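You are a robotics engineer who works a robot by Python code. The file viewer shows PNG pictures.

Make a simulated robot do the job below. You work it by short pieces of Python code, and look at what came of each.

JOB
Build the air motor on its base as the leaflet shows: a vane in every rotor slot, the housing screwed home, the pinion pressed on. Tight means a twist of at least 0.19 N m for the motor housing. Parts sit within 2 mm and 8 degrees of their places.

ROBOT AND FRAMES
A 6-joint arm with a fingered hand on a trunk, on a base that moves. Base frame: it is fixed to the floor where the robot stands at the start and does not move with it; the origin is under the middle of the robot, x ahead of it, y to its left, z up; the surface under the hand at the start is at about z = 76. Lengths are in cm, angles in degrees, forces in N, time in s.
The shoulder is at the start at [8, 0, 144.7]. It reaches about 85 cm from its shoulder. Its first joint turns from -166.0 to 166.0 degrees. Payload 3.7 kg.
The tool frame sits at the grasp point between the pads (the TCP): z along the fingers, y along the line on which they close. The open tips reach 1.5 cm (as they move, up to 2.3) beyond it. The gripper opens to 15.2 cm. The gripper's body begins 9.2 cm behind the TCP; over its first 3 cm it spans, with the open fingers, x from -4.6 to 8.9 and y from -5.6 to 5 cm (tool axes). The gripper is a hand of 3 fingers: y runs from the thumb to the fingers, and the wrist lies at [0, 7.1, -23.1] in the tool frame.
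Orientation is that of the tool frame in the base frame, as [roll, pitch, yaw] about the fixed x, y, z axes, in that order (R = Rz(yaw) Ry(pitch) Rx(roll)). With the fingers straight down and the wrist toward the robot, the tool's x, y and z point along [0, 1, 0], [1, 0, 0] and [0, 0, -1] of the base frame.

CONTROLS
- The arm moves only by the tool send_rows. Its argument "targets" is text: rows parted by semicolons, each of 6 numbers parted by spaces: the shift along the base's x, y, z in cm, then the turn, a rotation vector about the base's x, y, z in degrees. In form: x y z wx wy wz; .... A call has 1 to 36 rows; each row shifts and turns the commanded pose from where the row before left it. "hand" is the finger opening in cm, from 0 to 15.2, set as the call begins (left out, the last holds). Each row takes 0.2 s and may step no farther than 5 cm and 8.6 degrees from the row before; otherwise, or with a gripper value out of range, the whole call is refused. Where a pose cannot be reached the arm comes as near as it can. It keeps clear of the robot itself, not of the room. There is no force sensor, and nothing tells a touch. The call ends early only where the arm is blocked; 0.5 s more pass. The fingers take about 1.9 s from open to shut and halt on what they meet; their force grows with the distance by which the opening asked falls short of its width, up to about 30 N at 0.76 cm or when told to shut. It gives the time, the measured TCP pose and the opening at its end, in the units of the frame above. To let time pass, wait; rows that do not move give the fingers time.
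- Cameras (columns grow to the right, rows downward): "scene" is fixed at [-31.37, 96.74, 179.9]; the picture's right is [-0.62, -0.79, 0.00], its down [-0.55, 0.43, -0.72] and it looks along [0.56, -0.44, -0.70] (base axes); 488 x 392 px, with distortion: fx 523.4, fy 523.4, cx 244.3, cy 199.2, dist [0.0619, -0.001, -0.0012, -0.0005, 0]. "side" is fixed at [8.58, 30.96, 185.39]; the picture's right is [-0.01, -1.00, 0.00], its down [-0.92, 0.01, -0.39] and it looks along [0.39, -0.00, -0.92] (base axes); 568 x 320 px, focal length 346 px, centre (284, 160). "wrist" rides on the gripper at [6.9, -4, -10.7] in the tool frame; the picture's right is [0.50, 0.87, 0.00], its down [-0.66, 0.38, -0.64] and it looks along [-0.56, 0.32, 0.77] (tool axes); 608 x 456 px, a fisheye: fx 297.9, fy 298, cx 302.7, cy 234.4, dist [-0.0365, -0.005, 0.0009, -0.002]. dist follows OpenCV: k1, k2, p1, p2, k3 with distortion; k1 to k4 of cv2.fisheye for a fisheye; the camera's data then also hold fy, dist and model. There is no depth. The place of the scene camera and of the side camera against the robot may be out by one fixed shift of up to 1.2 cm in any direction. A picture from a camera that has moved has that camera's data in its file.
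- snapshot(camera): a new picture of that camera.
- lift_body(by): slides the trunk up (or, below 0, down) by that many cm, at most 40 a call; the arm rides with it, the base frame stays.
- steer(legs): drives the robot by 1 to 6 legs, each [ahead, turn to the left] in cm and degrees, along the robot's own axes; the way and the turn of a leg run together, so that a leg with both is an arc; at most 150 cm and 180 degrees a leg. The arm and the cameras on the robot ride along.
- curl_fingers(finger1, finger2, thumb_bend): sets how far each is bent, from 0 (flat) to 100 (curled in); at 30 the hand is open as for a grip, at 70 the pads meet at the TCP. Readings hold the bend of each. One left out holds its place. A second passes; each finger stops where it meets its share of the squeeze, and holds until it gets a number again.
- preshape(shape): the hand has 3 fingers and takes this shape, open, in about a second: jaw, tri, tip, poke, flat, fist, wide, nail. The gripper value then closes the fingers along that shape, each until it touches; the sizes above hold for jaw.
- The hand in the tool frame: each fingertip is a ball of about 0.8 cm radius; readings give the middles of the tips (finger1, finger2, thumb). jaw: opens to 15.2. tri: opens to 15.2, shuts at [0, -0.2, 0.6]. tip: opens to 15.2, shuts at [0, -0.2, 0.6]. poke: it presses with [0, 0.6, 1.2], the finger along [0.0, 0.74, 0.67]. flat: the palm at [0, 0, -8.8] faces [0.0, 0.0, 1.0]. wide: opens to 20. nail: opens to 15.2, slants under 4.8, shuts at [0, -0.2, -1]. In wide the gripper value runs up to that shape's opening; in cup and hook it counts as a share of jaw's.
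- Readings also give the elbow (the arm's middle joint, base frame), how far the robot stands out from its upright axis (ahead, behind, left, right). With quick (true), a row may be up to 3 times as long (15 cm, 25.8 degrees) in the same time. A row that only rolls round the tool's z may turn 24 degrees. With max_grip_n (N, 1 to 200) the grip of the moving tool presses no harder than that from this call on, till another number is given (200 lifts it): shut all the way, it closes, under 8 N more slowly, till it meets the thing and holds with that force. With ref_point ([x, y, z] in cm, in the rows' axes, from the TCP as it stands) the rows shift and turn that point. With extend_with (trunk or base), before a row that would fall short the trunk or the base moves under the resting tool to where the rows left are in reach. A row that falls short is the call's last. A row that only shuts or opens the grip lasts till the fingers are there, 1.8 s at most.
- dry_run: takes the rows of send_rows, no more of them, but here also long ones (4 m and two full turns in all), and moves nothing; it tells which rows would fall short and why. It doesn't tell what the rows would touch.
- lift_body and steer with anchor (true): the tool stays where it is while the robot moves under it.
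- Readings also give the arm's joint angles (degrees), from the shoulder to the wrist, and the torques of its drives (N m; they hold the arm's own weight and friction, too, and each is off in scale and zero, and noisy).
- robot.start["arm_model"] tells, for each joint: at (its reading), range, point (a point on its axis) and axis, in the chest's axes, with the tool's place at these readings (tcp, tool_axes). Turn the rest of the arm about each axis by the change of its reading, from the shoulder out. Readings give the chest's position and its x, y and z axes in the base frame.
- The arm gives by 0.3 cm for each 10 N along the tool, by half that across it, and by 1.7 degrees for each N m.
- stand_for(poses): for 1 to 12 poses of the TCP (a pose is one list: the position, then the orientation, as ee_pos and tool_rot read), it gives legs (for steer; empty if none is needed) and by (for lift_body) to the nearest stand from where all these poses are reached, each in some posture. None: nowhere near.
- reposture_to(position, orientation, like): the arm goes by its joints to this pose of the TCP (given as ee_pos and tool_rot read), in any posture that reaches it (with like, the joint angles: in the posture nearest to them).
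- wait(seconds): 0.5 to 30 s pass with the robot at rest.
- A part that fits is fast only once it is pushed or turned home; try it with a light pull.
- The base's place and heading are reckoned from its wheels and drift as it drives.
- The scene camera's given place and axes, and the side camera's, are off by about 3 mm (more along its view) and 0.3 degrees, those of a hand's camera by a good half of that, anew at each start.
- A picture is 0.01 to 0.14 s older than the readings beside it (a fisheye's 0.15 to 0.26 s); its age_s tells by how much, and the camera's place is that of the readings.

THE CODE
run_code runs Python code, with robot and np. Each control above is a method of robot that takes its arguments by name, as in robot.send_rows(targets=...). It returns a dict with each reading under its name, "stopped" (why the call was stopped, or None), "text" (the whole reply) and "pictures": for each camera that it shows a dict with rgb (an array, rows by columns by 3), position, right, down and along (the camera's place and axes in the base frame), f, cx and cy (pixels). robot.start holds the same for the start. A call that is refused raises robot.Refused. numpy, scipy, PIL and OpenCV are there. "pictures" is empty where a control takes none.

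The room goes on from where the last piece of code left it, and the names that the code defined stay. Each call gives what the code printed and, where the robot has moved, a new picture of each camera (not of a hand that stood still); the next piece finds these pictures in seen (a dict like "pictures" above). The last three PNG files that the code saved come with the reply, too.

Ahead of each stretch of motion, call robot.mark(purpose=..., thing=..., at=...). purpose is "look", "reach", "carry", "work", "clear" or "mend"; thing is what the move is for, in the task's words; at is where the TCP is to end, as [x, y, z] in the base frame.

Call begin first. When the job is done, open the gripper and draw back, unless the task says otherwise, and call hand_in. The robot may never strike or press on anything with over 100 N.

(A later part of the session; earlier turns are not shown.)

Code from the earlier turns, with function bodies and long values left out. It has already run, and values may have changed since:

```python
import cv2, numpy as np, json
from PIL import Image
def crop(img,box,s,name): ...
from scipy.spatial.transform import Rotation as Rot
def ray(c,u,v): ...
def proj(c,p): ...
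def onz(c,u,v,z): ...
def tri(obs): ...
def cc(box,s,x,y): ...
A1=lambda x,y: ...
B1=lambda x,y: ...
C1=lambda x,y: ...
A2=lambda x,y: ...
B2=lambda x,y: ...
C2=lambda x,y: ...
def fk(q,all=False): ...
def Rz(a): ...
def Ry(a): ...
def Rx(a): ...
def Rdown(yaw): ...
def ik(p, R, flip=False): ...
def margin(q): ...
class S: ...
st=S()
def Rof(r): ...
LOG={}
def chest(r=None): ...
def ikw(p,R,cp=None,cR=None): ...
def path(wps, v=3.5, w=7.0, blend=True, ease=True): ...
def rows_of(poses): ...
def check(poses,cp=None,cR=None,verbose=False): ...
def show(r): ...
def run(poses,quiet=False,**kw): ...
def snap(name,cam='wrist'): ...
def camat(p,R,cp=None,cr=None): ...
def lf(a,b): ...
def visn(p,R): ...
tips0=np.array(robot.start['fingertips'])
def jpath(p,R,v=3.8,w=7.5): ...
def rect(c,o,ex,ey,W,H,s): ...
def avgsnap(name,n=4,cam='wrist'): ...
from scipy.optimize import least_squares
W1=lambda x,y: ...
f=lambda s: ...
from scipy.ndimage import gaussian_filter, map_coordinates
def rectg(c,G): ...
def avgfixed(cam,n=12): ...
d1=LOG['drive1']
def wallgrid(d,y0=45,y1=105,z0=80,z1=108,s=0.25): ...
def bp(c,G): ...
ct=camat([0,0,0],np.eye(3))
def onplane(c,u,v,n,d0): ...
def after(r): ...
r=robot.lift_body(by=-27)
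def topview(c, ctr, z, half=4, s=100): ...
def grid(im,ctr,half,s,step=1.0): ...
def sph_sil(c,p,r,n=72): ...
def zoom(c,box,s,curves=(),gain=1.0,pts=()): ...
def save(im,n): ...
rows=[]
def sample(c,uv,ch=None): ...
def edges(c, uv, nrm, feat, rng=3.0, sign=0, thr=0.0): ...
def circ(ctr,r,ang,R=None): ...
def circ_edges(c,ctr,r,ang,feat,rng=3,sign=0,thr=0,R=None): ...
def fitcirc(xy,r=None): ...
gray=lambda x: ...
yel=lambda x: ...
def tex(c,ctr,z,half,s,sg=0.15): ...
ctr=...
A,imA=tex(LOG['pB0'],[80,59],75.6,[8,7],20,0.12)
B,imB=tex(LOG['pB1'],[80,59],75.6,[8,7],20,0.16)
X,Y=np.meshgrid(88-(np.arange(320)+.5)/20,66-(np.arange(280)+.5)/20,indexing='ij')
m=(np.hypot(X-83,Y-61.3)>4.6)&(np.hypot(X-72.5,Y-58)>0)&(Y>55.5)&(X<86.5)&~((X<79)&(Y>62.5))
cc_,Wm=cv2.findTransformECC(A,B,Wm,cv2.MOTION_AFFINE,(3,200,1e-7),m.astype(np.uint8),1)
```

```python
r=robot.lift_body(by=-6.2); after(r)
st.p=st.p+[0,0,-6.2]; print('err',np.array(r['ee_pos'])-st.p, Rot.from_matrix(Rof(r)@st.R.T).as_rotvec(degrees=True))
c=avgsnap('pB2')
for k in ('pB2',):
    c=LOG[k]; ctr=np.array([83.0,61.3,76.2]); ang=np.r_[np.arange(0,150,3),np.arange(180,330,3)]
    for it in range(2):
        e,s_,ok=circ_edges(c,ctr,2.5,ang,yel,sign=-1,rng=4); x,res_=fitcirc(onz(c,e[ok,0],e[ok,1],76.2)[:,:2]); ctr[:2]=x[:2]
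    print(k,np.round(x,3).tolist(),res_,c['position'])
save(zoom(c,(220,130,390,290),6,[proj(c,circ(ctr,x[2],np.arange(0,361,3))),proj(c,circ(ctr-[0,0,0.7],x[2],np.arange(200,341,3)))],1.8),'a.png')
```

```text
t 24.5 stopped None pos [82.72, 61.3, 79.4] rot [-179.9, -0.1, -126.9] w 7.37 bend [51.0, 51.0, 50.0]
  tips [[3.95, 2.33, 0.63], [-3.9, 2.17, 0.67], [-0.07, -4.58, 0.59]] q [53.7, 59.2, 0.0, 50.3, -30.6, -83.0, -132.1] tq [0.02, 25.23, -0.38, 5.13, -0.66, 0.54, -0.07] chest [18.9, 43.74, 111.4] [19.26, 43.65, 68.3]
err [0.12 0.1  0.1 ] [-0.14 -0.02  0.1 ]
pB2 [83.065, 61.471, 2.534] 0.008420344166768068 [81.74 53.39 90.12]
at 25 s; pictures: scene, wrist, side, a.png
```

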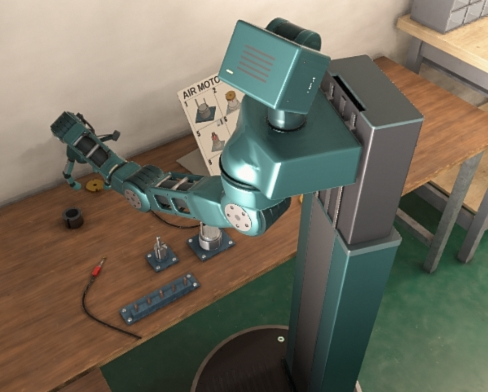

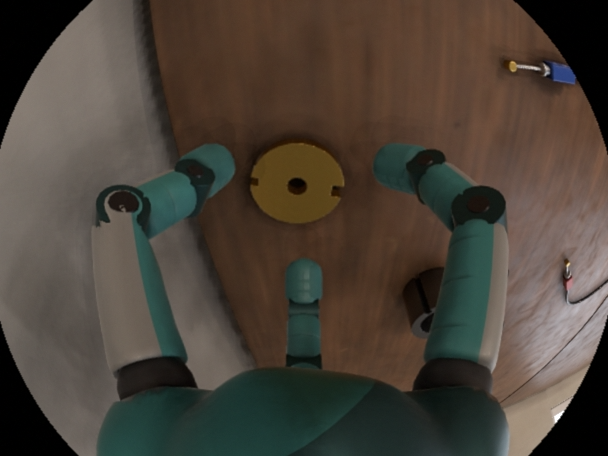

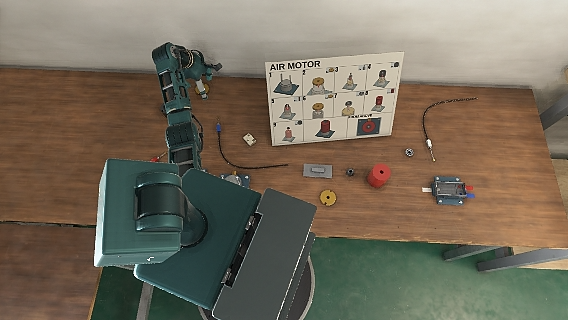

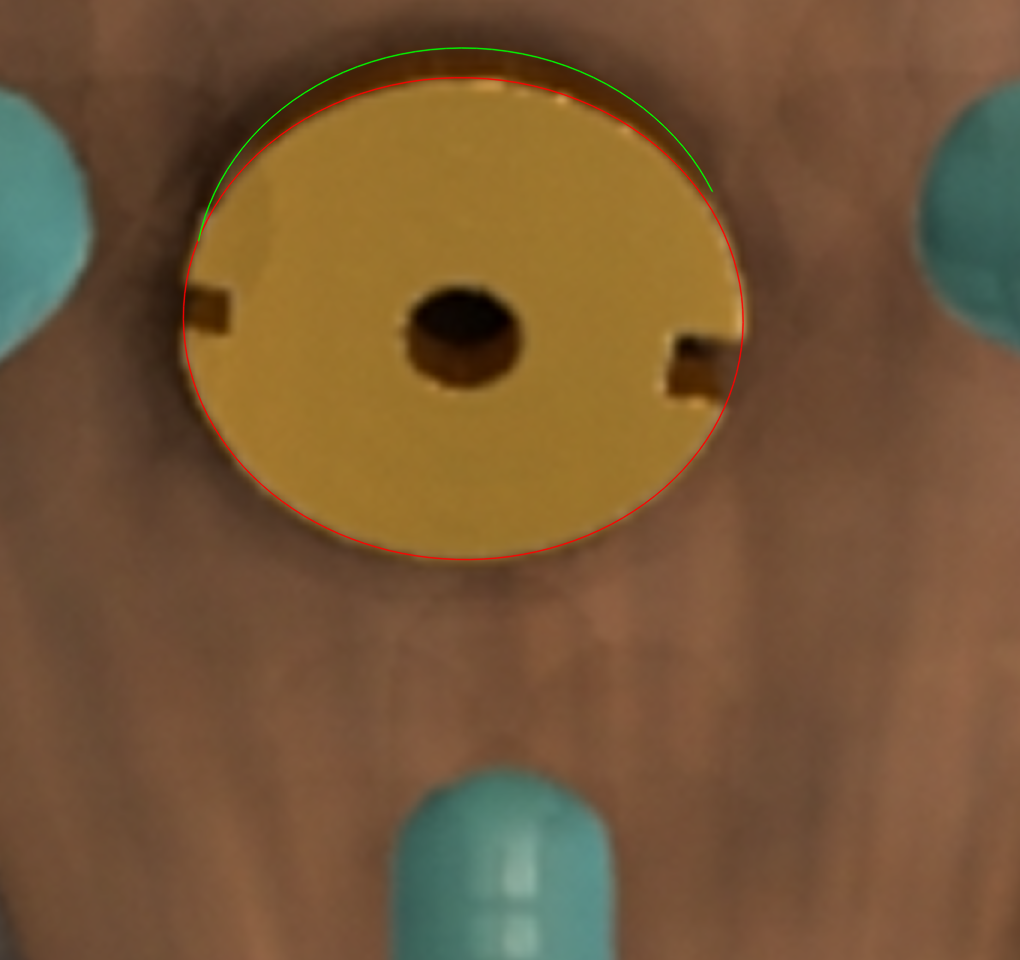

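```python
for k in ('pB0','pB1','pB2'): print(np.round(LOG[k]['along'],4).tolist(),np.round(LOG[k]['right'],4).tolist())
def mv(d,yaw=0,v=2.0,**kw):
    return run(path([(st.p+np.array(d,float),Rz(yaw)@st.R)],v=v),**kw)
def hold(n=1,**kw): return run([(st.p.copy(),st.R.copy())]*n,**kw)
r=run([(st.p+[0.25,0.04,-1.2],st.R),(st.p+[0.32,0.05,-1.9],st.R),(st.p+[0.32,0.05,-2.17],st.R)],hand=6.4)
c=avgsnap('pB3',2)
r=hold(1,hand=0,max_grip_n=10); print(r['text'])
c=avgsnap('pB4')
save(np.hstack([zoom(LOG[k],(200,140,410,300),3.5,gain=1.5) for k in ('pB3','pB4')]),'a.png')
```

```text
[0.0758, 0.6364, -0.7676] [-0.9929, 0.1186, 0.0002]
[0.0772, 0.6369, -0.767] [-0.9926, 0.1208, 0.0004]
[0.0778, 0.6357, -0.768] [-0.9927, 0.1208, -0.0006]
t 25.6 stopped None pos [82.95, 61.1, 77.51] rot [-179.7, -0.2, -126.9] w 6.36 bend [55.0, 54.0, 53.0]
  tips [[3.13, 1.91, 0.52], [-3.27, 1.91, 0.54], [0.03, -4.13, 0.66]] q [53.9, 58.9, 0.0, 46.6, -30.8, -79.3, -130.2] tq [0.3, 20.8, -0.27, 3.32, -0.05, -0.03, -0.19] chest [18.85, 43.72, 111.42] [19.26, 43.65, 68.3]
  err [ 0.03 -0.15  0.38] [-0.34 -0.12  0.1 ]
t 27.1 stopped None pos [82.83, 61.18, 77.54] rot [-179.8, 0.0, -126.8] w 4.9 bend [58.0, 58.0, 57.0]
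  tips [[2.81, 1.63, 0.6], [-2.68, 1.58, 0.57], [0.02, -3.29, 0.57]] q [53.9, 59.0, 0.0, 46.6, -30.7, -79.5, -130.2] tq [0.67, 20.53, -0.41, 3.91, -0.53, 0.52, -0.03] chest [18.82, 43.82, 111.55] [19.26, 43.65, 68.3]
  err [-0.09 -0.07  0.41] [-0.12 -0.16  0.2 ]
clock: 27.1
ee_pos: [82.83, 61.18, 77.54]
tool_rot: [-179.8, 0.0, -126.8]
gripper_width: 4.9
shape: jaw
bend: [58.0, 58.0, 57.0]
fingertips: [[2.81, 1.63, 0.6], [-2.68, 1.58, 0.57], [0.02, -3.29, 0.57]]
joint angles: [53.9, 59.0, 0.0, 46.6, -30.7, -79.5, -130.2]
joint torques: [0.67, 20.53, -0.41, 3.91, -0.53, 0.52, -0.03]
elbow: [51.92, 59.2, 96.74]
joints allow a turn about the tool's z of: [20.0, -30.0]
trunk travel left (down, up): [-47.5, 36.5]
robot x, y, heading: [19.26, 43.65, 68.3]
stands out: [47.3, 26.8, 30.4, 60.5]
chest position: [18.82, 43.82, 111.55]
chest axes: [[0.3712, 0.9285, 0.0006], [-0.9285, 0.3712, -0.0009], [-0.001, -0.0002, 1.0]]
at 27 s; pictures: scene, wrist, side, a.png
```

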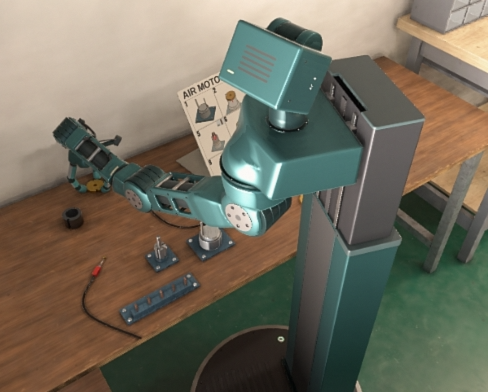

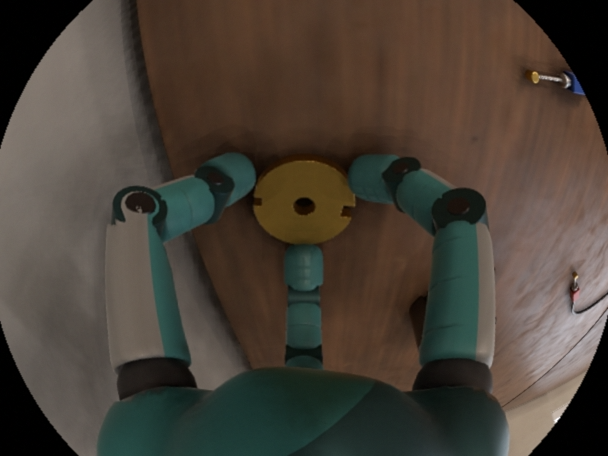

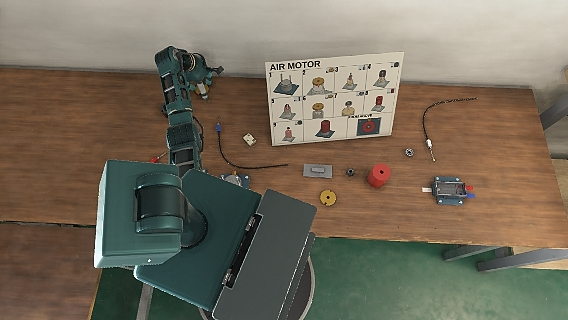

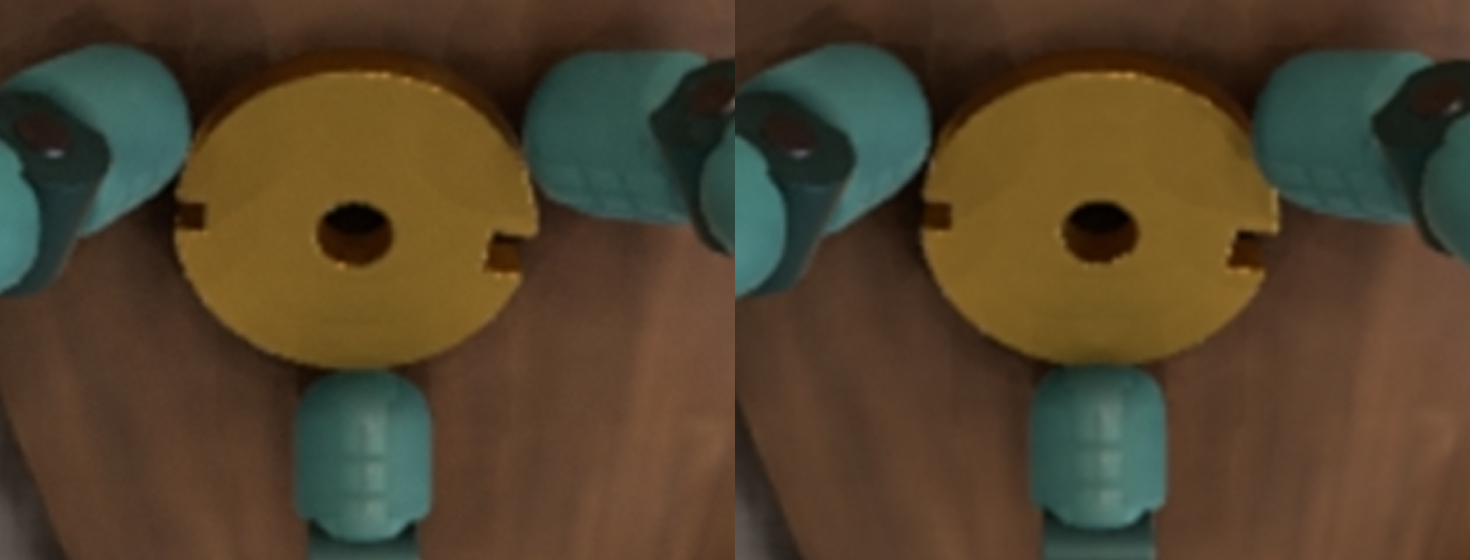

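```python
def toolcam(c,cp=None,cr=None):
    t=camat([0,0,0],np.eye(3),cp,cr); t['rgb']=c['rgb']; t['f32']=c.get('f32',c['rgb'].astype(np.float32)); return t
def fit_disc(c,ctr,r,ang,feat,sign,rng=4,tilt=False,n=3,R=None):
    ctr=np.array(ctr,float); ab=np.zeros(2); R0=np.eye(3) if R is None else R
    for it in range(n):
        Rr=Rot.from_rotvec(np.r_[ab,0],degrees=True).as_matrix()@R0
        e,s_,ok=circ_edges(c,ctr,r,ang,feat,rng if it==0 else 2,sign,R=Rr); ok&=s_>0.3*np.median(s_); d=ray(c,e[ok,0],e[ok,1])
        def f(p):
            Rr=Rot.from_rotvec(np.r_[p[3:5],0] if tilt else [0,0,0],degrees=True).as_matrix()@R0; nn=Rr[:,2]
            X=c['position']+d*(((p[:3]-c['position'])@nn)/(d@nn))[:,None]
            return np.linalg.norm(X-p[:3],axis=1)-r
        s=least_squares(f,np.r_[ctr,ab] if tilt else ctr,loss='cauchy',f_scale=0.015); ctr=s.x[:3]; ab=s.x[3:5] if tilt else ab
    return ctr,ab,np.median(np.abs(s.fun)),int(ok.sum())
angP=np.r_[np.arange(45,125,2),np.arange(175,235,2),np.arange(290,375,2)]
angP=angP[(np.abs(angP-68)>11)]
for k in ('pB2','pB3','pB4'):
    t=toolcam(LOG[k]); z0=3.0 if k=='pB2' else 1.1
    print(k,fit_disc(t,[0,0,z0],2.5,angP,yel,-1,rng=8),fit_disc(t,[0,0,z0],2.5,angP,yel,-1,rng=8,tilt=True))
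robot.mark(purpose='carry',thing='first end plate',at=[44.5,47.7,82])
r=run([(st.p+[0,0,0.7],st.R),(st.p+[0,0,1.5],st.R),(st.p+[-0.1,0,2.4],st.R)])
c=avgsnap('pB5'); t=toolcam(c)
print(fit_disc(t,[0,0,1.1],2.5,angP,yel,-1,rng=8),fit_disc(t,[0,0,1.1],2.5,angP,yel,-1,rng=8,tilt=True))
ctr=fit_disc(t,[0,0,1.1],2.5,angP,yel,-1,rng=8)[0]
save(zoom(t,(200,140,410,300),6,[proj(t,circ(ctr,2.5,np.arange(0,361,3)))]+[proj(t,sph_sil(t,x,0.8)) for x in c['tips']],1.5),'a.png')
```

```text
pB2 (array([-0.38, -0.22,  2.96]), array([0., 0.]), np.float64(0.007572533347651511), 101) (array([-0.37, -0.22,  2.95]), array([ 0.7, -0.2]), np.float64(0.007052230637349055), 101)
pB3 (array([-0.31,  0.02,  1.11]), array([0., 0.]), np.float64(0.006978345468187097), 101) (array([-0.31,  0.03,  1.12]), array([ 0.09, -0.18]), np.float64(0.007233608181925533), 101)
pB4 (array([-0.3 ,  0.17,  1.23]), array([0., 0.]), np.float64(0.00704286774932239), 101) (array([-0.3 ,  0.18,  1.25]), array([ 0.25, -0.34]), np.float64(0.006434035282915751), 101)
t 28.2 stopped None pos [82.77, 61.26, 79.6] rot [-179.8, -0.1, -126.8] w 3.24 bend [63.0, 63.0, 60.0]
  tips [[1.85, 1.09, 0.61], [-1.82, 1.14, 0.56], [-0.02, -2.5, 0.6]] q [53.7, 59.5, 0.0, 50.1, -30.6, -83.0, -132.2] tq [-0.12, 25.66, -0.47, 5.21, -0.71, 0.5, -0.07] chest [18.91, 43.75, 111.47] [19.26, 43.65, 68.3]
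  err [-0.05  0.01  0.07] [-0.2 -0.1  0.2]
(array([-0.04, -0.12,  0.85]), array([0., 0.]), np.float64(0.03477017442962271), 66) (array([ 0.44, -0.32,  0.13]), array([2.11, 8.49]), np.float64(0.034629181011717414), 70)
at 29 s; pictures: scene, wrist, side, a.png
```

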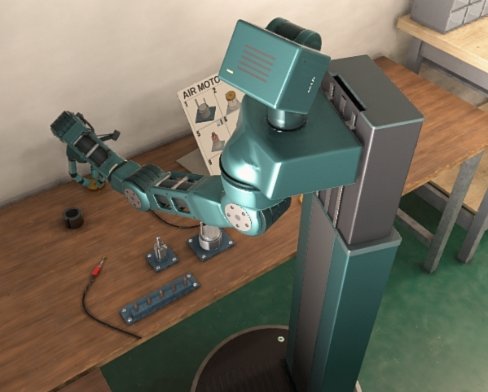

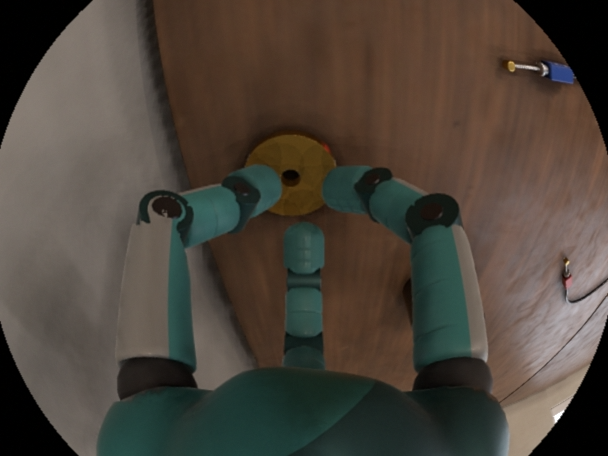

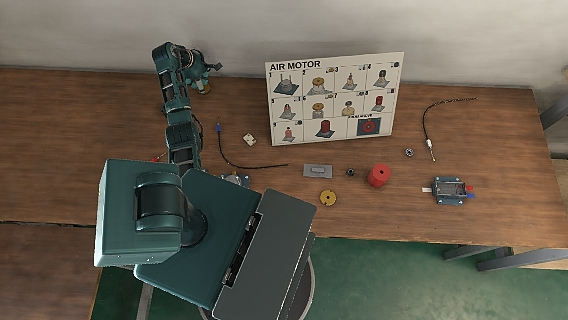

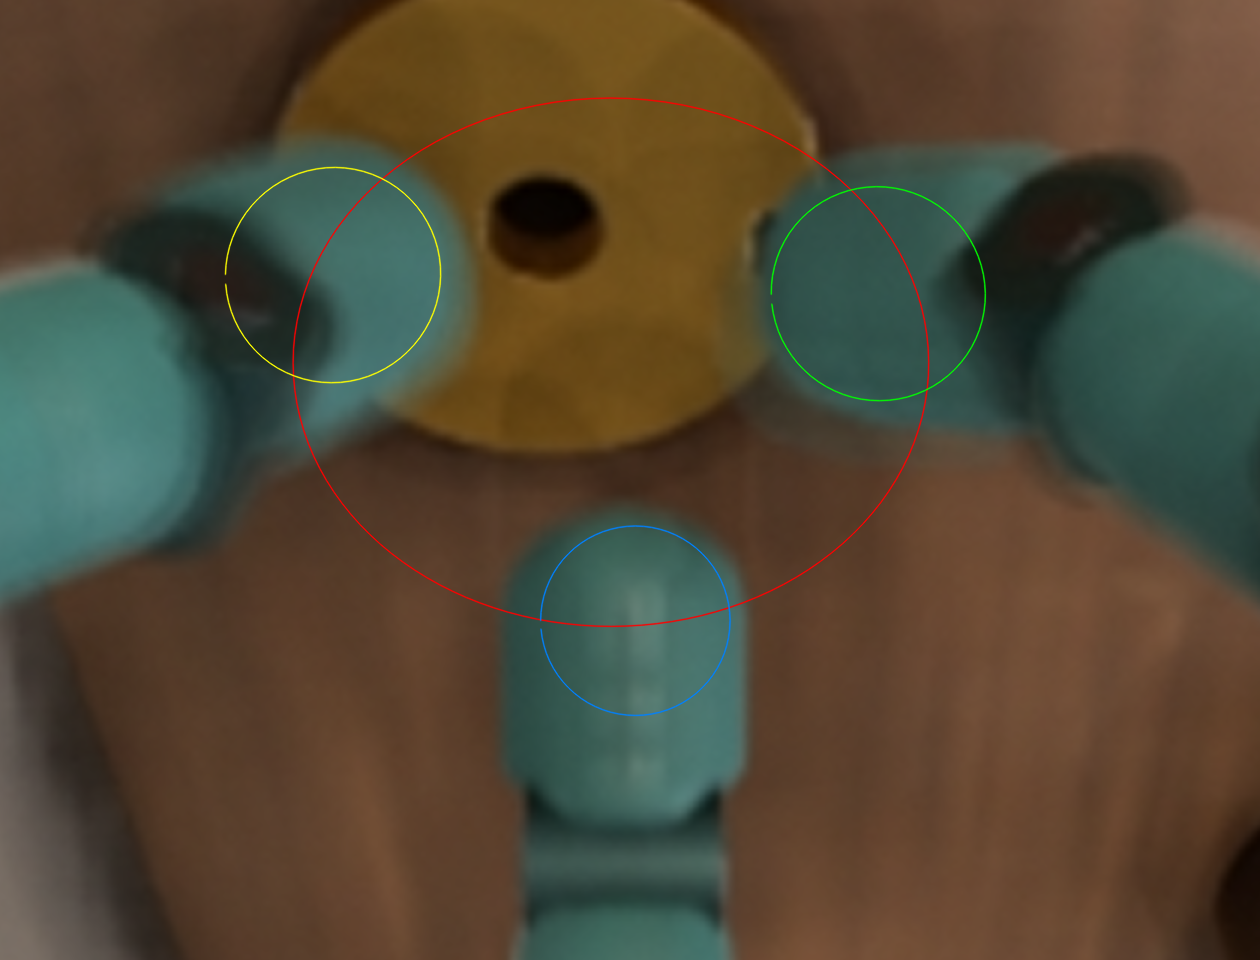

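```python
robot.mark(purpose='mend',thing='first end plate',at=[83.2,60.7,77.4])
r=hold(1,hand=6.4)
c=avgsnap('pB6'); t=toolcam(c); RP=2.4
ctr,ab,res_,n=fit_disc(t,[0.3,-0.5,2.5],RP,angP,yel,-1,rng=8); print(ctr,res_,n,fit_disc(t,ctr,RP,angP,yel,-1,tilt=True))
print('world rel',st.R@ctr, c['position'])
for k in ('pB2','pB3','pB4'):
    t_=toolcam(LOG[k]); print(k,fit_disc(t_,[0,0,2.5 if k=='pB2' else 0.7],RP,angP,yel,-1,rng=8)[0],LOG[k]['position'])
def blob(c,u,v,feat=yel,h=7):
    a=feat(c['f32'][v-h:v+h+1,u-h:u+h+1]); w=np.clip(a-(a.max()+np.median(a))/2,0,None); Y,X=np.mgrid[v-h:v+h+1,u-h:u+h+1]; return np.array([(w*X).sum(),(w*Y).sum()])/w.sum()
for k,(u,v) in (('pB1',(460,50)),('pB2',(511,66)),('pB3',(535,76)),('pB4',(535,76)),('pB6',(511,66))):
    b=blob(LOG[k],u,v); d=Rdown(-127)@ray(ct,*b); print(k,b,d[:2]/-d[2])
save(zoom(t,(200,120,410,300),5,[proj(t,circ(ctr,RP,np.arange(0,361,3)))]+[proj(t,sph_sil(t,x,0.8)) for x in c['tips']],1.5),'a.png')
```

```text
t 29.8 stopped None pos [82.8, 61.25, 79.55] rot [-179.8, -0.1, -126.8] w 6.33 bend [53.0, 53.0, 53.0]
  tips [[3.46, 1.94, 0.6], [-3.52, 2.02, 0.6], [0.0, -3.99, 0.55]] q [53.7, 59.5, 0.0, 49.9, -30.6, -82.9, -132.1] tq [0.19, 25.72, -0.29, 5.29, -0.66, 0.42, -0.11] chest [18.93, 43.75, 111.48] [19.26, 43.65, 68.3]
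  err [-0.02  0.    0.02] [-0.2 -0.1  0.2]
[ 0.06 -0.82  2.65] 0.00768901367215058 99 (array([ 0.05, -0.81,  2.67]), array([ 0.59, -0.58]), np.float64(0.006357814196314093), 100)
world rel [ 0.62 -0.54 -2.65] [81.78 53.37 90.26]
pB2 [-0.09 -0.38  2.41] [81.74 53.39 90.12]
pB3 [-0.02 -0.14  0.64] [81.93 53.26 88.3 ]
pB4 [-0.01 -0.    0.76] [81.91 53.27 88.33]
pB1 [459.99  49.49] [-0.55  0.06]
pB2 [512.37  65.7 ] [-0.8   0.09]
pB3 [536.65  78.41] [-0.96  0.12]
pB4 [534.69  76.14] [-0.94  0.11]
pB6 [511.18  65.57] [-0.8   0.09]
at 30 s; pictures: scene, wrist, side, a.png
```

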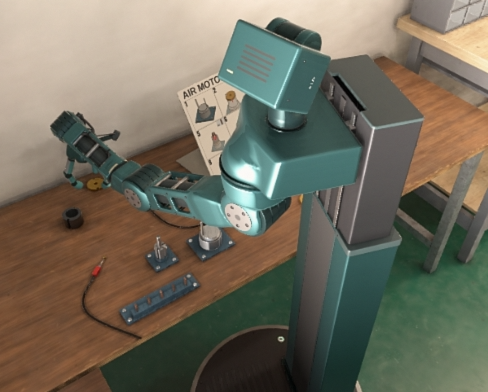

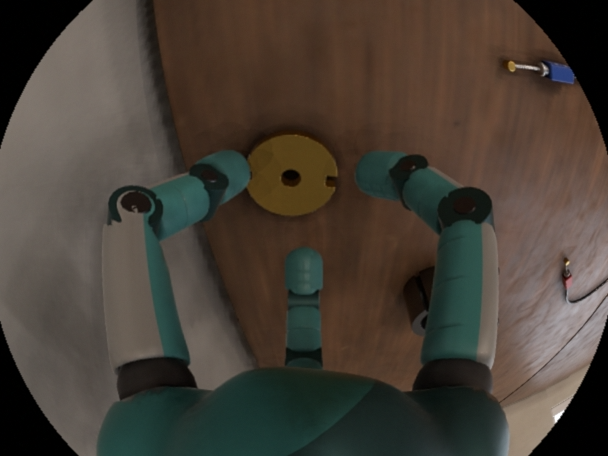

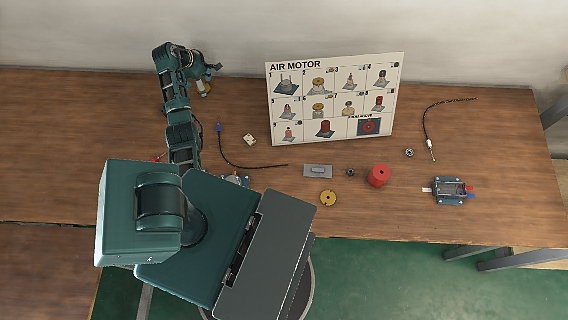

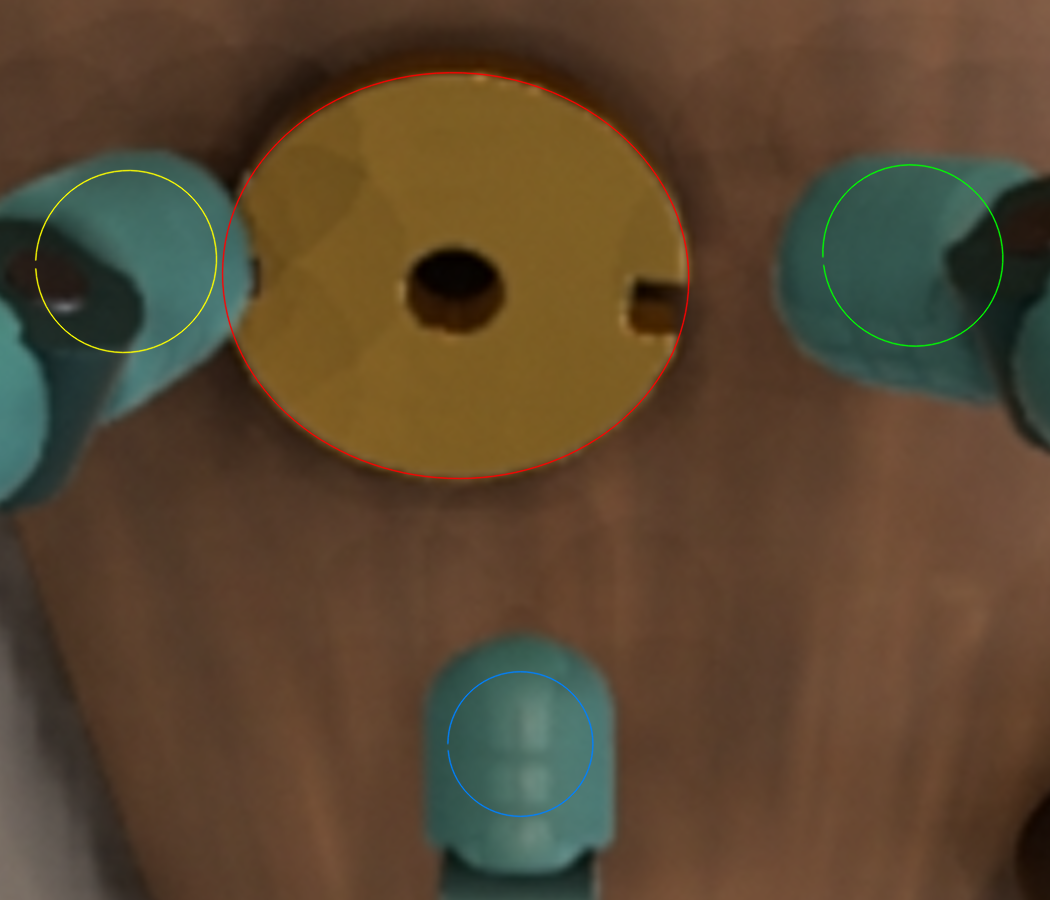

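```python
r=robot.wait(seconds=0.5); after(r)
c=avgsnap('pB7'); t=toolcam(c)
ctr,ab,res_,n=fit_disc(t,[0.06,-0.82,2.65],RP,angP,yel,-1,rng=4); print(ctr,res_,n,st.R@ctr,c['position'],blob(c,511,66))
save(zoom(t,(200,120,410,300),4,[proj(t,circ(ctr,RP,np.arange(0,361,3)))]+[proj(t,sph_sil(t,x,0.8)) for x in c['tips']],1.5),'a.png')
```

```text
t 30.3 stopped None pos [82.71, 61.28, 79.52] rot [-179.8, -0.1, -126.8] w 6.32 bend [53.0, 53.0, 53.0]
  tips [[3.52, 1.99, 0.64], [-3.52, 2.02, 0.6], [0.0, -3.99, 0.55]] q [53.7, 59.5, 0.0, 49.9, -30.6, -82.9, -132.1] tq [0.06, 25.7, -0.36, 5.41, -0.66, 0.46, -0.11] chest [18.93, 43.75, 111.48] [19.26, 43.65, 68.3]
[ 0.06 -0.83  2.63] 0.005885549444474947 101 [ 0.63 -0.55 -2.63] [81.78 53.37 90.25] [511.2   65.67]
at 30 s; pictures: scene, wrist, side, a.png
```

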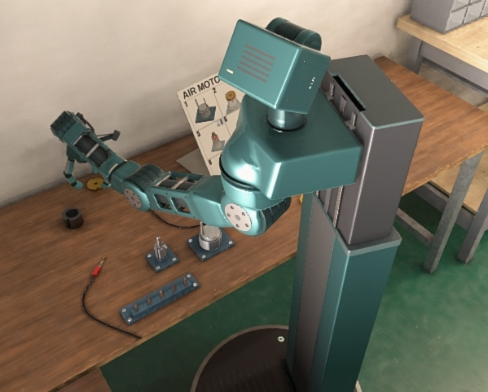

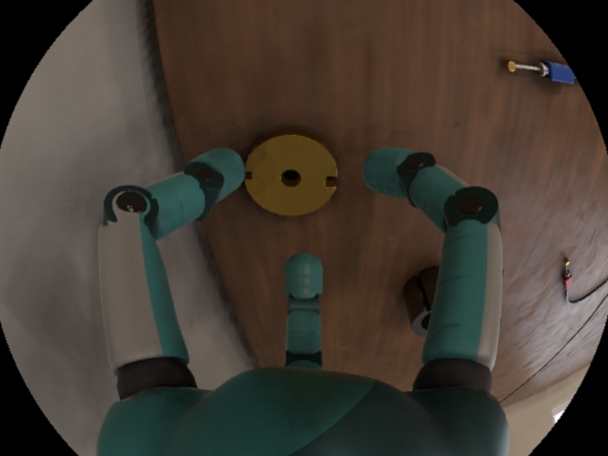

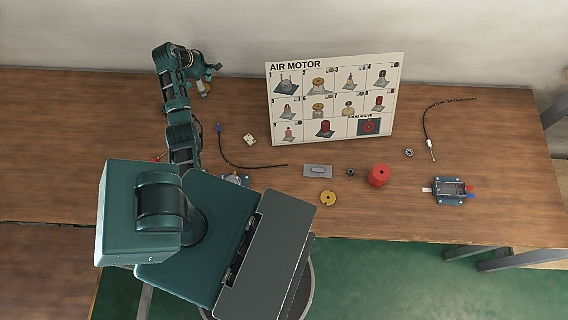

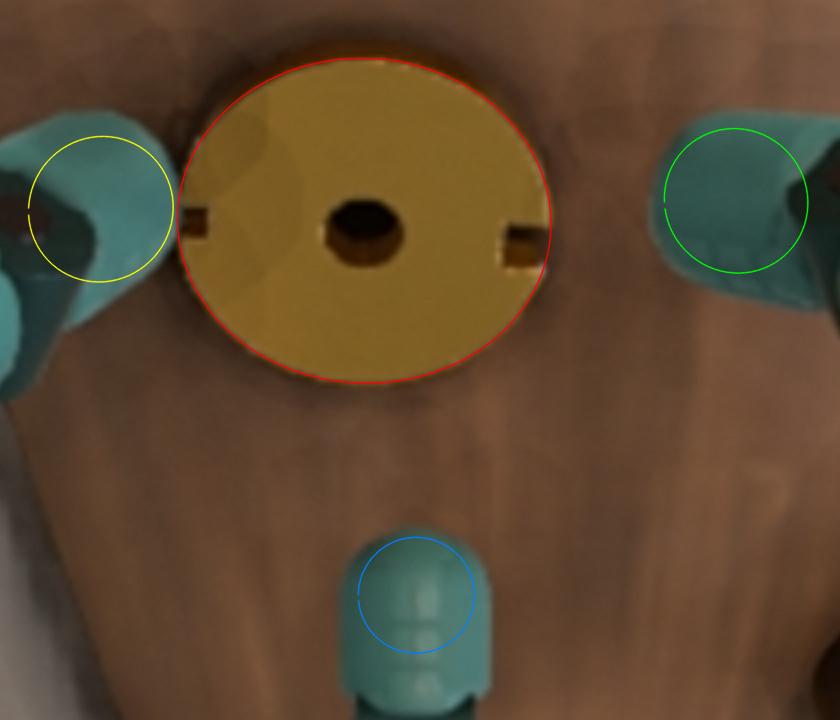

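```python
def settle(name,n=4):
    r=robot.wait(seconds=0.5); st.r=r; return avgsnap(name,n)
robot.mark(purpose='reach',thing='first end plate',at=[83.4,60.7,77.6])
r=run([(st.p+[0.45,-0.4,-0.6],st.R),(st.p+[0.63,-0.55,-1.4],st.R),(st.p+[0.63,-0.55,-1.91],st.R),(st.p+[0.63,-0.55,-1.91],st.R)])
c=avgsnap('pB8'); t=toolcam(c)
ctr,ab,res_,n=fit_disc(t,[0.0,0,0.72],RP,angP,yel,-1,rng=5); print(ctr,res_,n,st.R@ctr,c['position'])
```

```text
t 31.2 stopped None pos [83.61, 60.68, 77.68] rot [-179.9, -0.2, -127.0] w 6.34 bend [53.0, 53.0, 53.0]
  tips [[3.52, 1.99, 0.64], [-3.52, 2.02, 0.6], [0.0, -3.99, 0.55]] q [54.3, 60.6, 0.0, 43.5, -30.8, -78.0, -129.8] tq [0.1, 25.16, -0.42, 5.5, -0.63, 0.34, -0.17] chest [18.92, 43.75, 111.48] [19.26, 43.65, 68.3]
  err [ 0.16 -0.02  0.06] [-0.22  0.04  0.  ]
[-0.   -0.35  0.58] 0.04312751516214641 54 [ 0.28 -0.21 -0.58] [82.57 52.99 88.35]
at 31 s; pictures: scene, wrist, side
```

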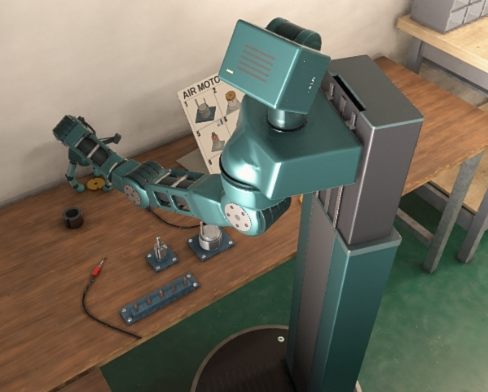

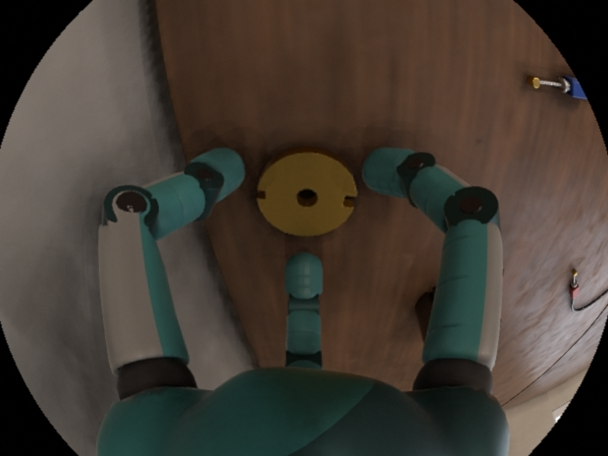

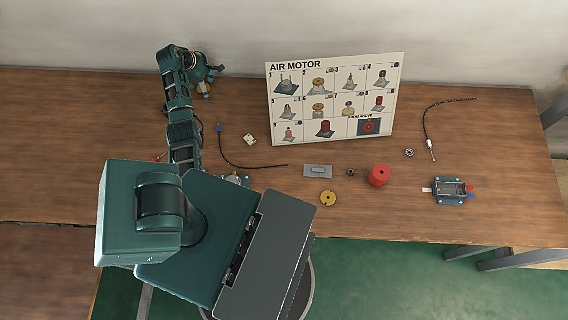

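```python
ctr,ab,res_,n=fit_disc(t,onz(t,307,197,0.8),RP,angP,yel,-1,rng=5); print(ctr,res_,n,st.R@ctr,c['position'],blob(c,536,82))
for k,(u,v) in (('pB2',(511,66)),('pB3',(535,76)),('pB4',(535,76)),('pB7',(511,66)),('pB8',(536,82))):
    b=blob(LOG[k],u,v); d=Rdown(-127)@ray(ct,*b); print(k,np.round(d[:2]/-d[2]*(LOG[k]['position'][2]-76.45),3),LOG[k]['position'],LOG[k]['pc'],LOG[k]['tcp'],np.round(LOG[k]['along'],4).tolist())
```

```text
[0.17 0.05 1.3 ] 0.007241119550961628 101 [-0.14 -0.1  -1.3 ] [82.57 52.99 88.35] [535.59  81.66]
pB2 [-11.     1.25] [81.74 53.39 90.12] [82.6 61.2 79.3] [82.72 61.3  79.4 ] [0.0778, 0.6357, -0.768]
pB3 [-11.33   1.44] [81.93 53.26 88.3 ] [82.92 61.25 77.13] [82.95 61.1  77.51] [0.0811, 0.6377, -0.766]
pB4 [-11.2    1.35] [81.91 53.27 88.33] [82.92 61.25 77.13] [82.83 61.18 77.54] [0.0784, 0.6387, -0.7654]
pB7 [-11.01   1.28] [81.78 53.37 90.25] [82.82 61.25 79.53] [82.71 61.28 79.52] [0.0774, 0.6382, -0.766]
pB8 [-11.31   1.64] [82.57 52.99 88.35] [83.45 60.7  77.62] [83.61 60.68 77.68] [0.0773, 0.6366, -0.7673]
at 31 s; pictures: none, as the robot has not moved
```

```python
c=settle('pB9'); show(st.r); t=toolcam(c)
ctr,ab,res_,n=fit_disc(t,[0,0,0.75],RP,angP,yel,-1,rng=6); print(ctr,res_,n,st.R@ctr,c['position'])
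save(zoom(t,(200,130,410,300),5,[proj(t,circ(ctr,RP,np.arange(0,361,3))),proj(t,circ(ctr+[0,0,0.6],RP,np.arange(-80,20,3)))]+[proj(t,sph_sil(t,x,0.8)) for x in c['tips']],1.5),'a.png')
```

```text
t 31.7 stopped None pos [83.62, 60.67, 77.68] rot [-179.9, -0.1, -127.0] w 6.34 bend [53.0, 53.0, 53.0]
  tips [[3.52, 1.99, 0.64], [-3.52, 2.02, 0.6], [0.0, -3.99, 0.55]] q [54.3, 60.5, 0.0, 43.6, -30.8, -78.0, -129.8] tq [0.14, 25.59, -0.26, 5.34, -0.66, 0.4, -0.13] chest [18.93, 43.75, 111.48] [19.26, 43.65, 68.3]
[0.17 0.   0.79] 0.008260283091066078 101 [-0.1  -0.13 -0.79] [82.57 52.98 88.35]
at 32 s; pictures: scene, wrist, side, a.png
```

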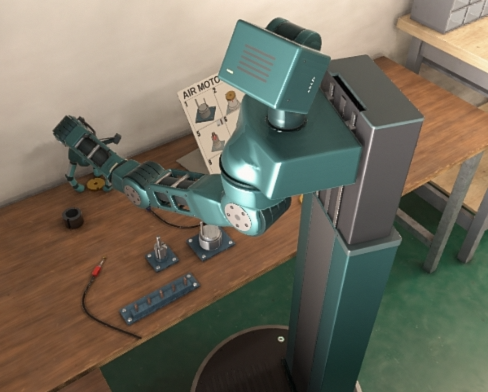

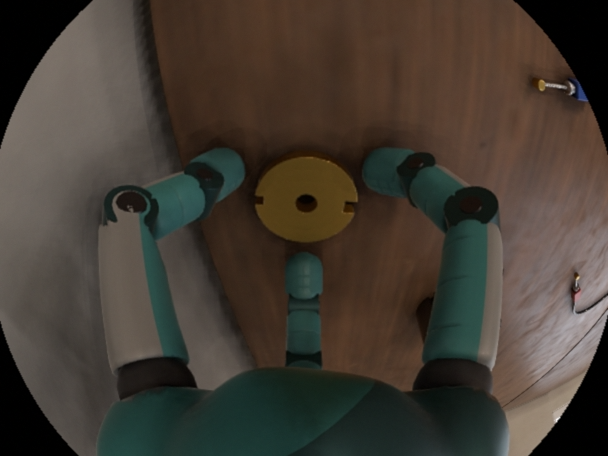

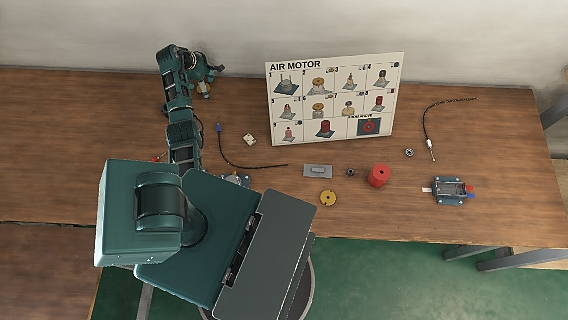

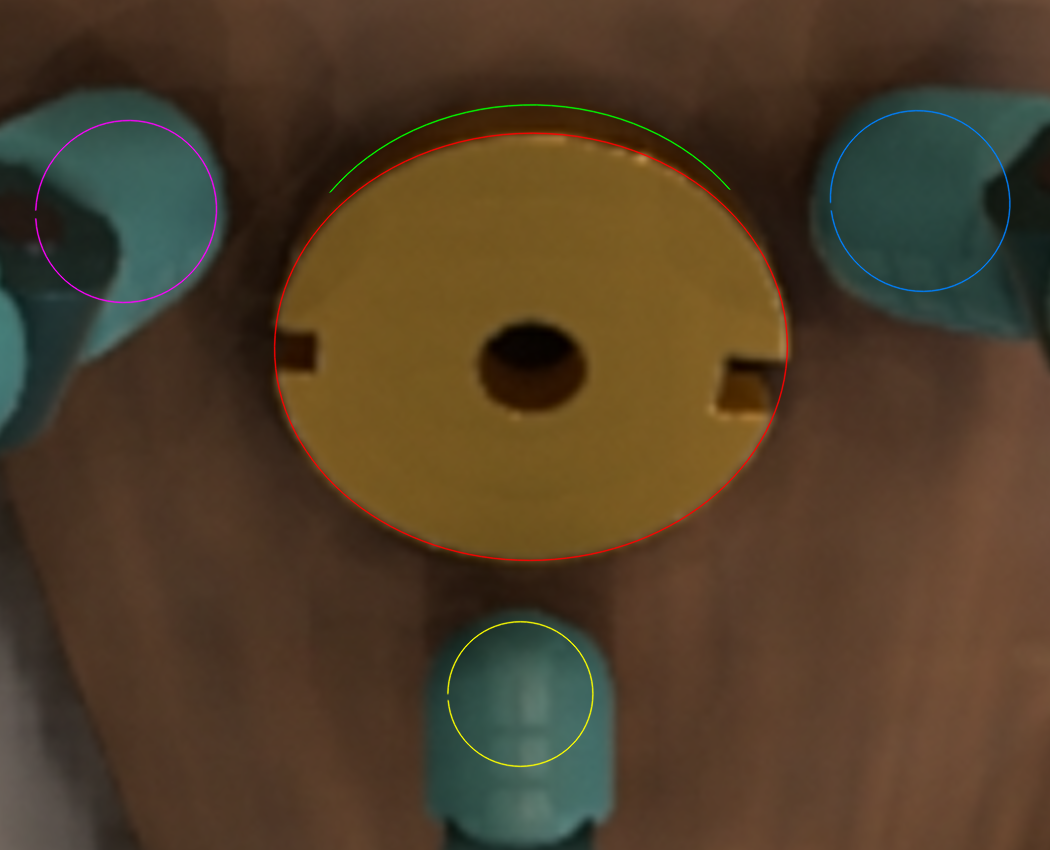

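```python
r=run([(st.p+[-0.08,-0.1,-0.07],st.R)]*2,hand=0,max_grip_n=10)
r=hold(1)
c=settle('pB10'); show(st.r); t=toolcam(c)
ctr,ab,res_,n=fit_disc(t,[0,0,0.75],RP,angP,yel,-1,rng=6); print(ctr,res_,n,st.R@ctr,c['position'],fit_disc(t,ctr,RP,angP,yel,-1,tilt=True))
save(zoom(t,(200,130,410,300),5,[proj(t,circ(ctr,RP,np.arange(0,361,3))),proj(t,circ(ctr+[0,0,0.6],RP,np.arange(-80,20,3)))]+[proj(t,sph_sil(t,x,0.8)) for x in c['tips']],1.5),'a.png')
```

```text
t 32.6 stopped None pos [83.35, 60.64, 77.56] rot [-179.9, -0.1, -127.0] w 4.57 bend [57.0, 58.0, 58.0]
  tips [[2.81, 1.61, 0.64], [-2.74, 1.67, 0.63], [0.01, -3.12, 0.58]] q [54.5, 60.0, 0.0, 44.6, -30.6, -78.3, -130.2] tq [0.41, 25.78, -0.45, 5.16, -0.65, 0.23, -0.18] chest [18.91, 43.75, 111.48] [19.26, 43.65, 68.3]
  err [-0.02  0.04  0.01] [-0.14 -0.02  0.  ]
t 33.0 stopped None pos [83.35, 60.64, 77.52] rot [-179.9, -0.1, -127.0] w 4.56 bend [58.0, 59.0, 58.0]
  tips [[2.6, 1.49, 0.67], [-2.69, 1.47, 0.61], [0.01, -2.94, 0.6]] q [54.5, 60.1, 0.0, 44.4, -30.6, -78.3, -130.1] tq [0.19, 24.66, -0.26, 4.98, -0.81, 0.38, -0.11] chest [18.9, 43.75, 111.48] [19.26, 43.65, 68.3]
  err [-0.02  0.04 -0.03] [-0.14 -0.02  0.  ]
t 33.5 stopped None pos [83.49, 60.76, 77.99] rot [-179.8, 0.1, -126.9] w 4.29 bend [61.0, 62.0, 59.0]
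  tips [[2.26, 1.28, 0.43], [-2.15, 1.29, 0.39], [-0.02, -2.55, 0.43]] q [54.4, 60.3, 0.0, 44.5, -30.7, -78.4, -130.2] tq [1.14, 20.97, -0.37, 3.44, -0.62, 0.18, -0.13] chest [18.79, 43.79, 111.46] [19.26, 43.65, 68.3]
[-0.    0.02  0.85] 0.008980332766254318 98 [-0.02  0.01 -0.85] [82.54 52.81 88.68] (array([-0.  ,  0.03,  0.87]), array([ 0.38, -0.5 ]), np.float64(0.006698075127380854), 97)
at 34 s; pictures: scene, wrist, side, a.png
```

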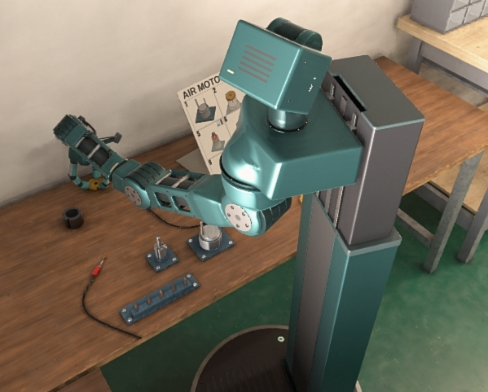

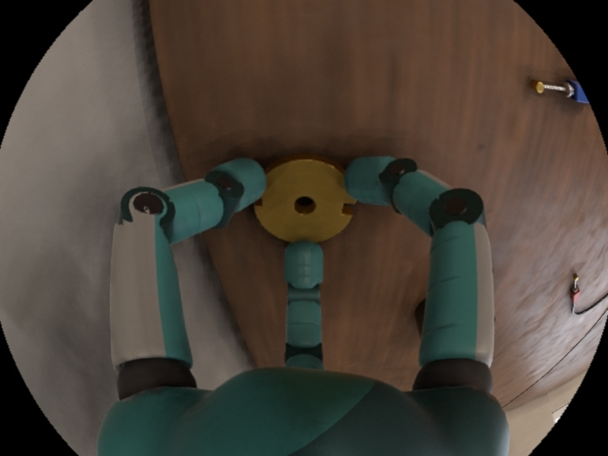

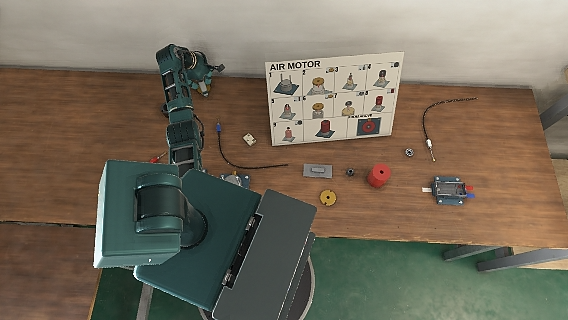

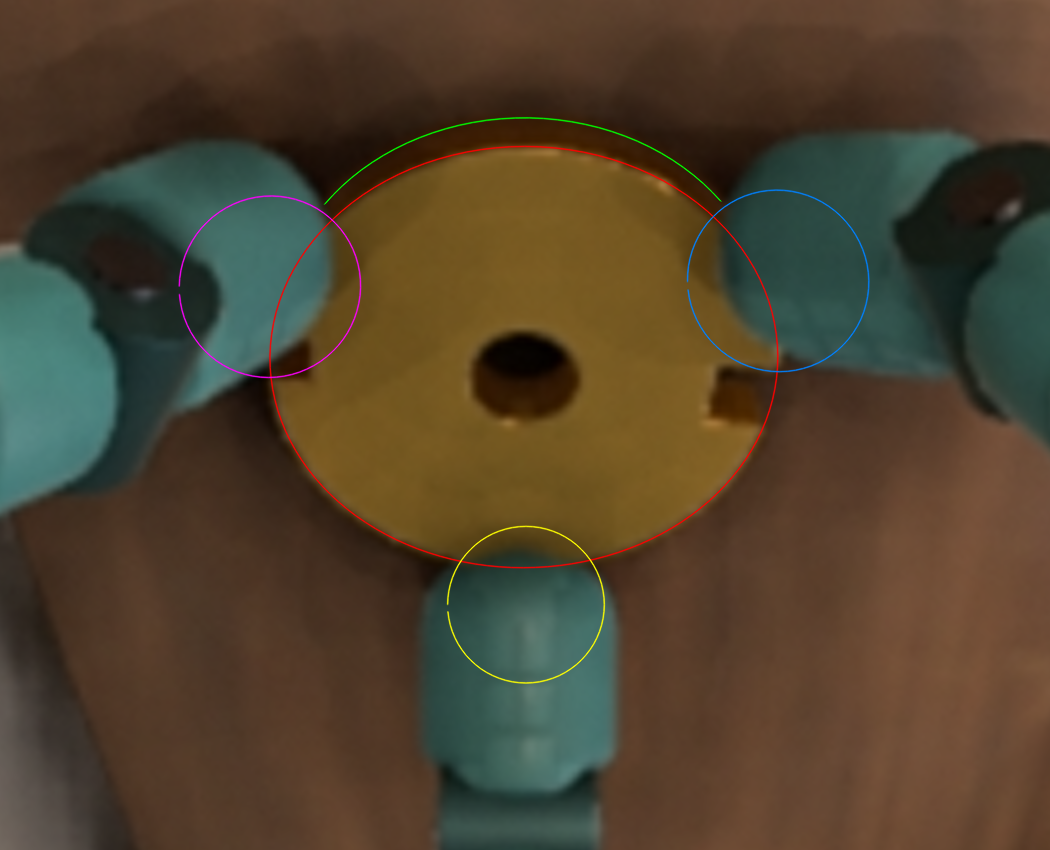

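```python
robot.mark(purpose='mend',thing='first end plate',at=[79.4,60.6,77.6])
r=hold(3,hand=5.3)
c=settle('pB11'); show(st.r); t=toolcam(c)
ctr,ab,res_,n=fit_disc(t,[0,0,0.75],RP,angP,yel,-1,rng=6); print(ctr,res_,n)
```

```text
t 35.1 stopped None pos [83.32, 60.65, 77.59] rot [-179.8, -0.1, -126.8] w 5.43 bend [56.0, 56.0, 56.0]
  tips [[3.14, 1.79, 0.57], [-3.14, 1.84, 0.63], [-0.04, -3.53, 0.61]] q [54.4, 60.1, 0.0, 44.4, -30.7, -78.4, -130.2] tq [-0.12, 25.18, -0.34, 5.25, -0.5, 0.42, -0.03] chest [18.93, 43.9, 111.54] [19.26, 43.65, 68.3]
  err [-0.05  0.05  0.04] [-0.2 -0.1  0.2]
t 35.6 stopped None pos [83.47, 60.63, 77.57] rot [-179.8, 0.0, -126.8] w 5.51 bend [56.0, 56.0, 56.0]
  tips [[3.15, 1.82, 0.53], [-3.0, 1.78, 0.64], [-0.04, -3.53, 0.61]] q [54.5, 60.2, 0.0, 44.0, -30.6, -78.1, -130.1] tq [0.52, 25.96, -0.46, 5.21, -0.65, 0.44, -0.11] chest [18.93, 43.91, 111.55] [19.26, 43.65, 68.3]
[ 0.01 -0.16  0.77] 0.006119979262511066 101
at 36 s; pictures: scene, wrist, side
```

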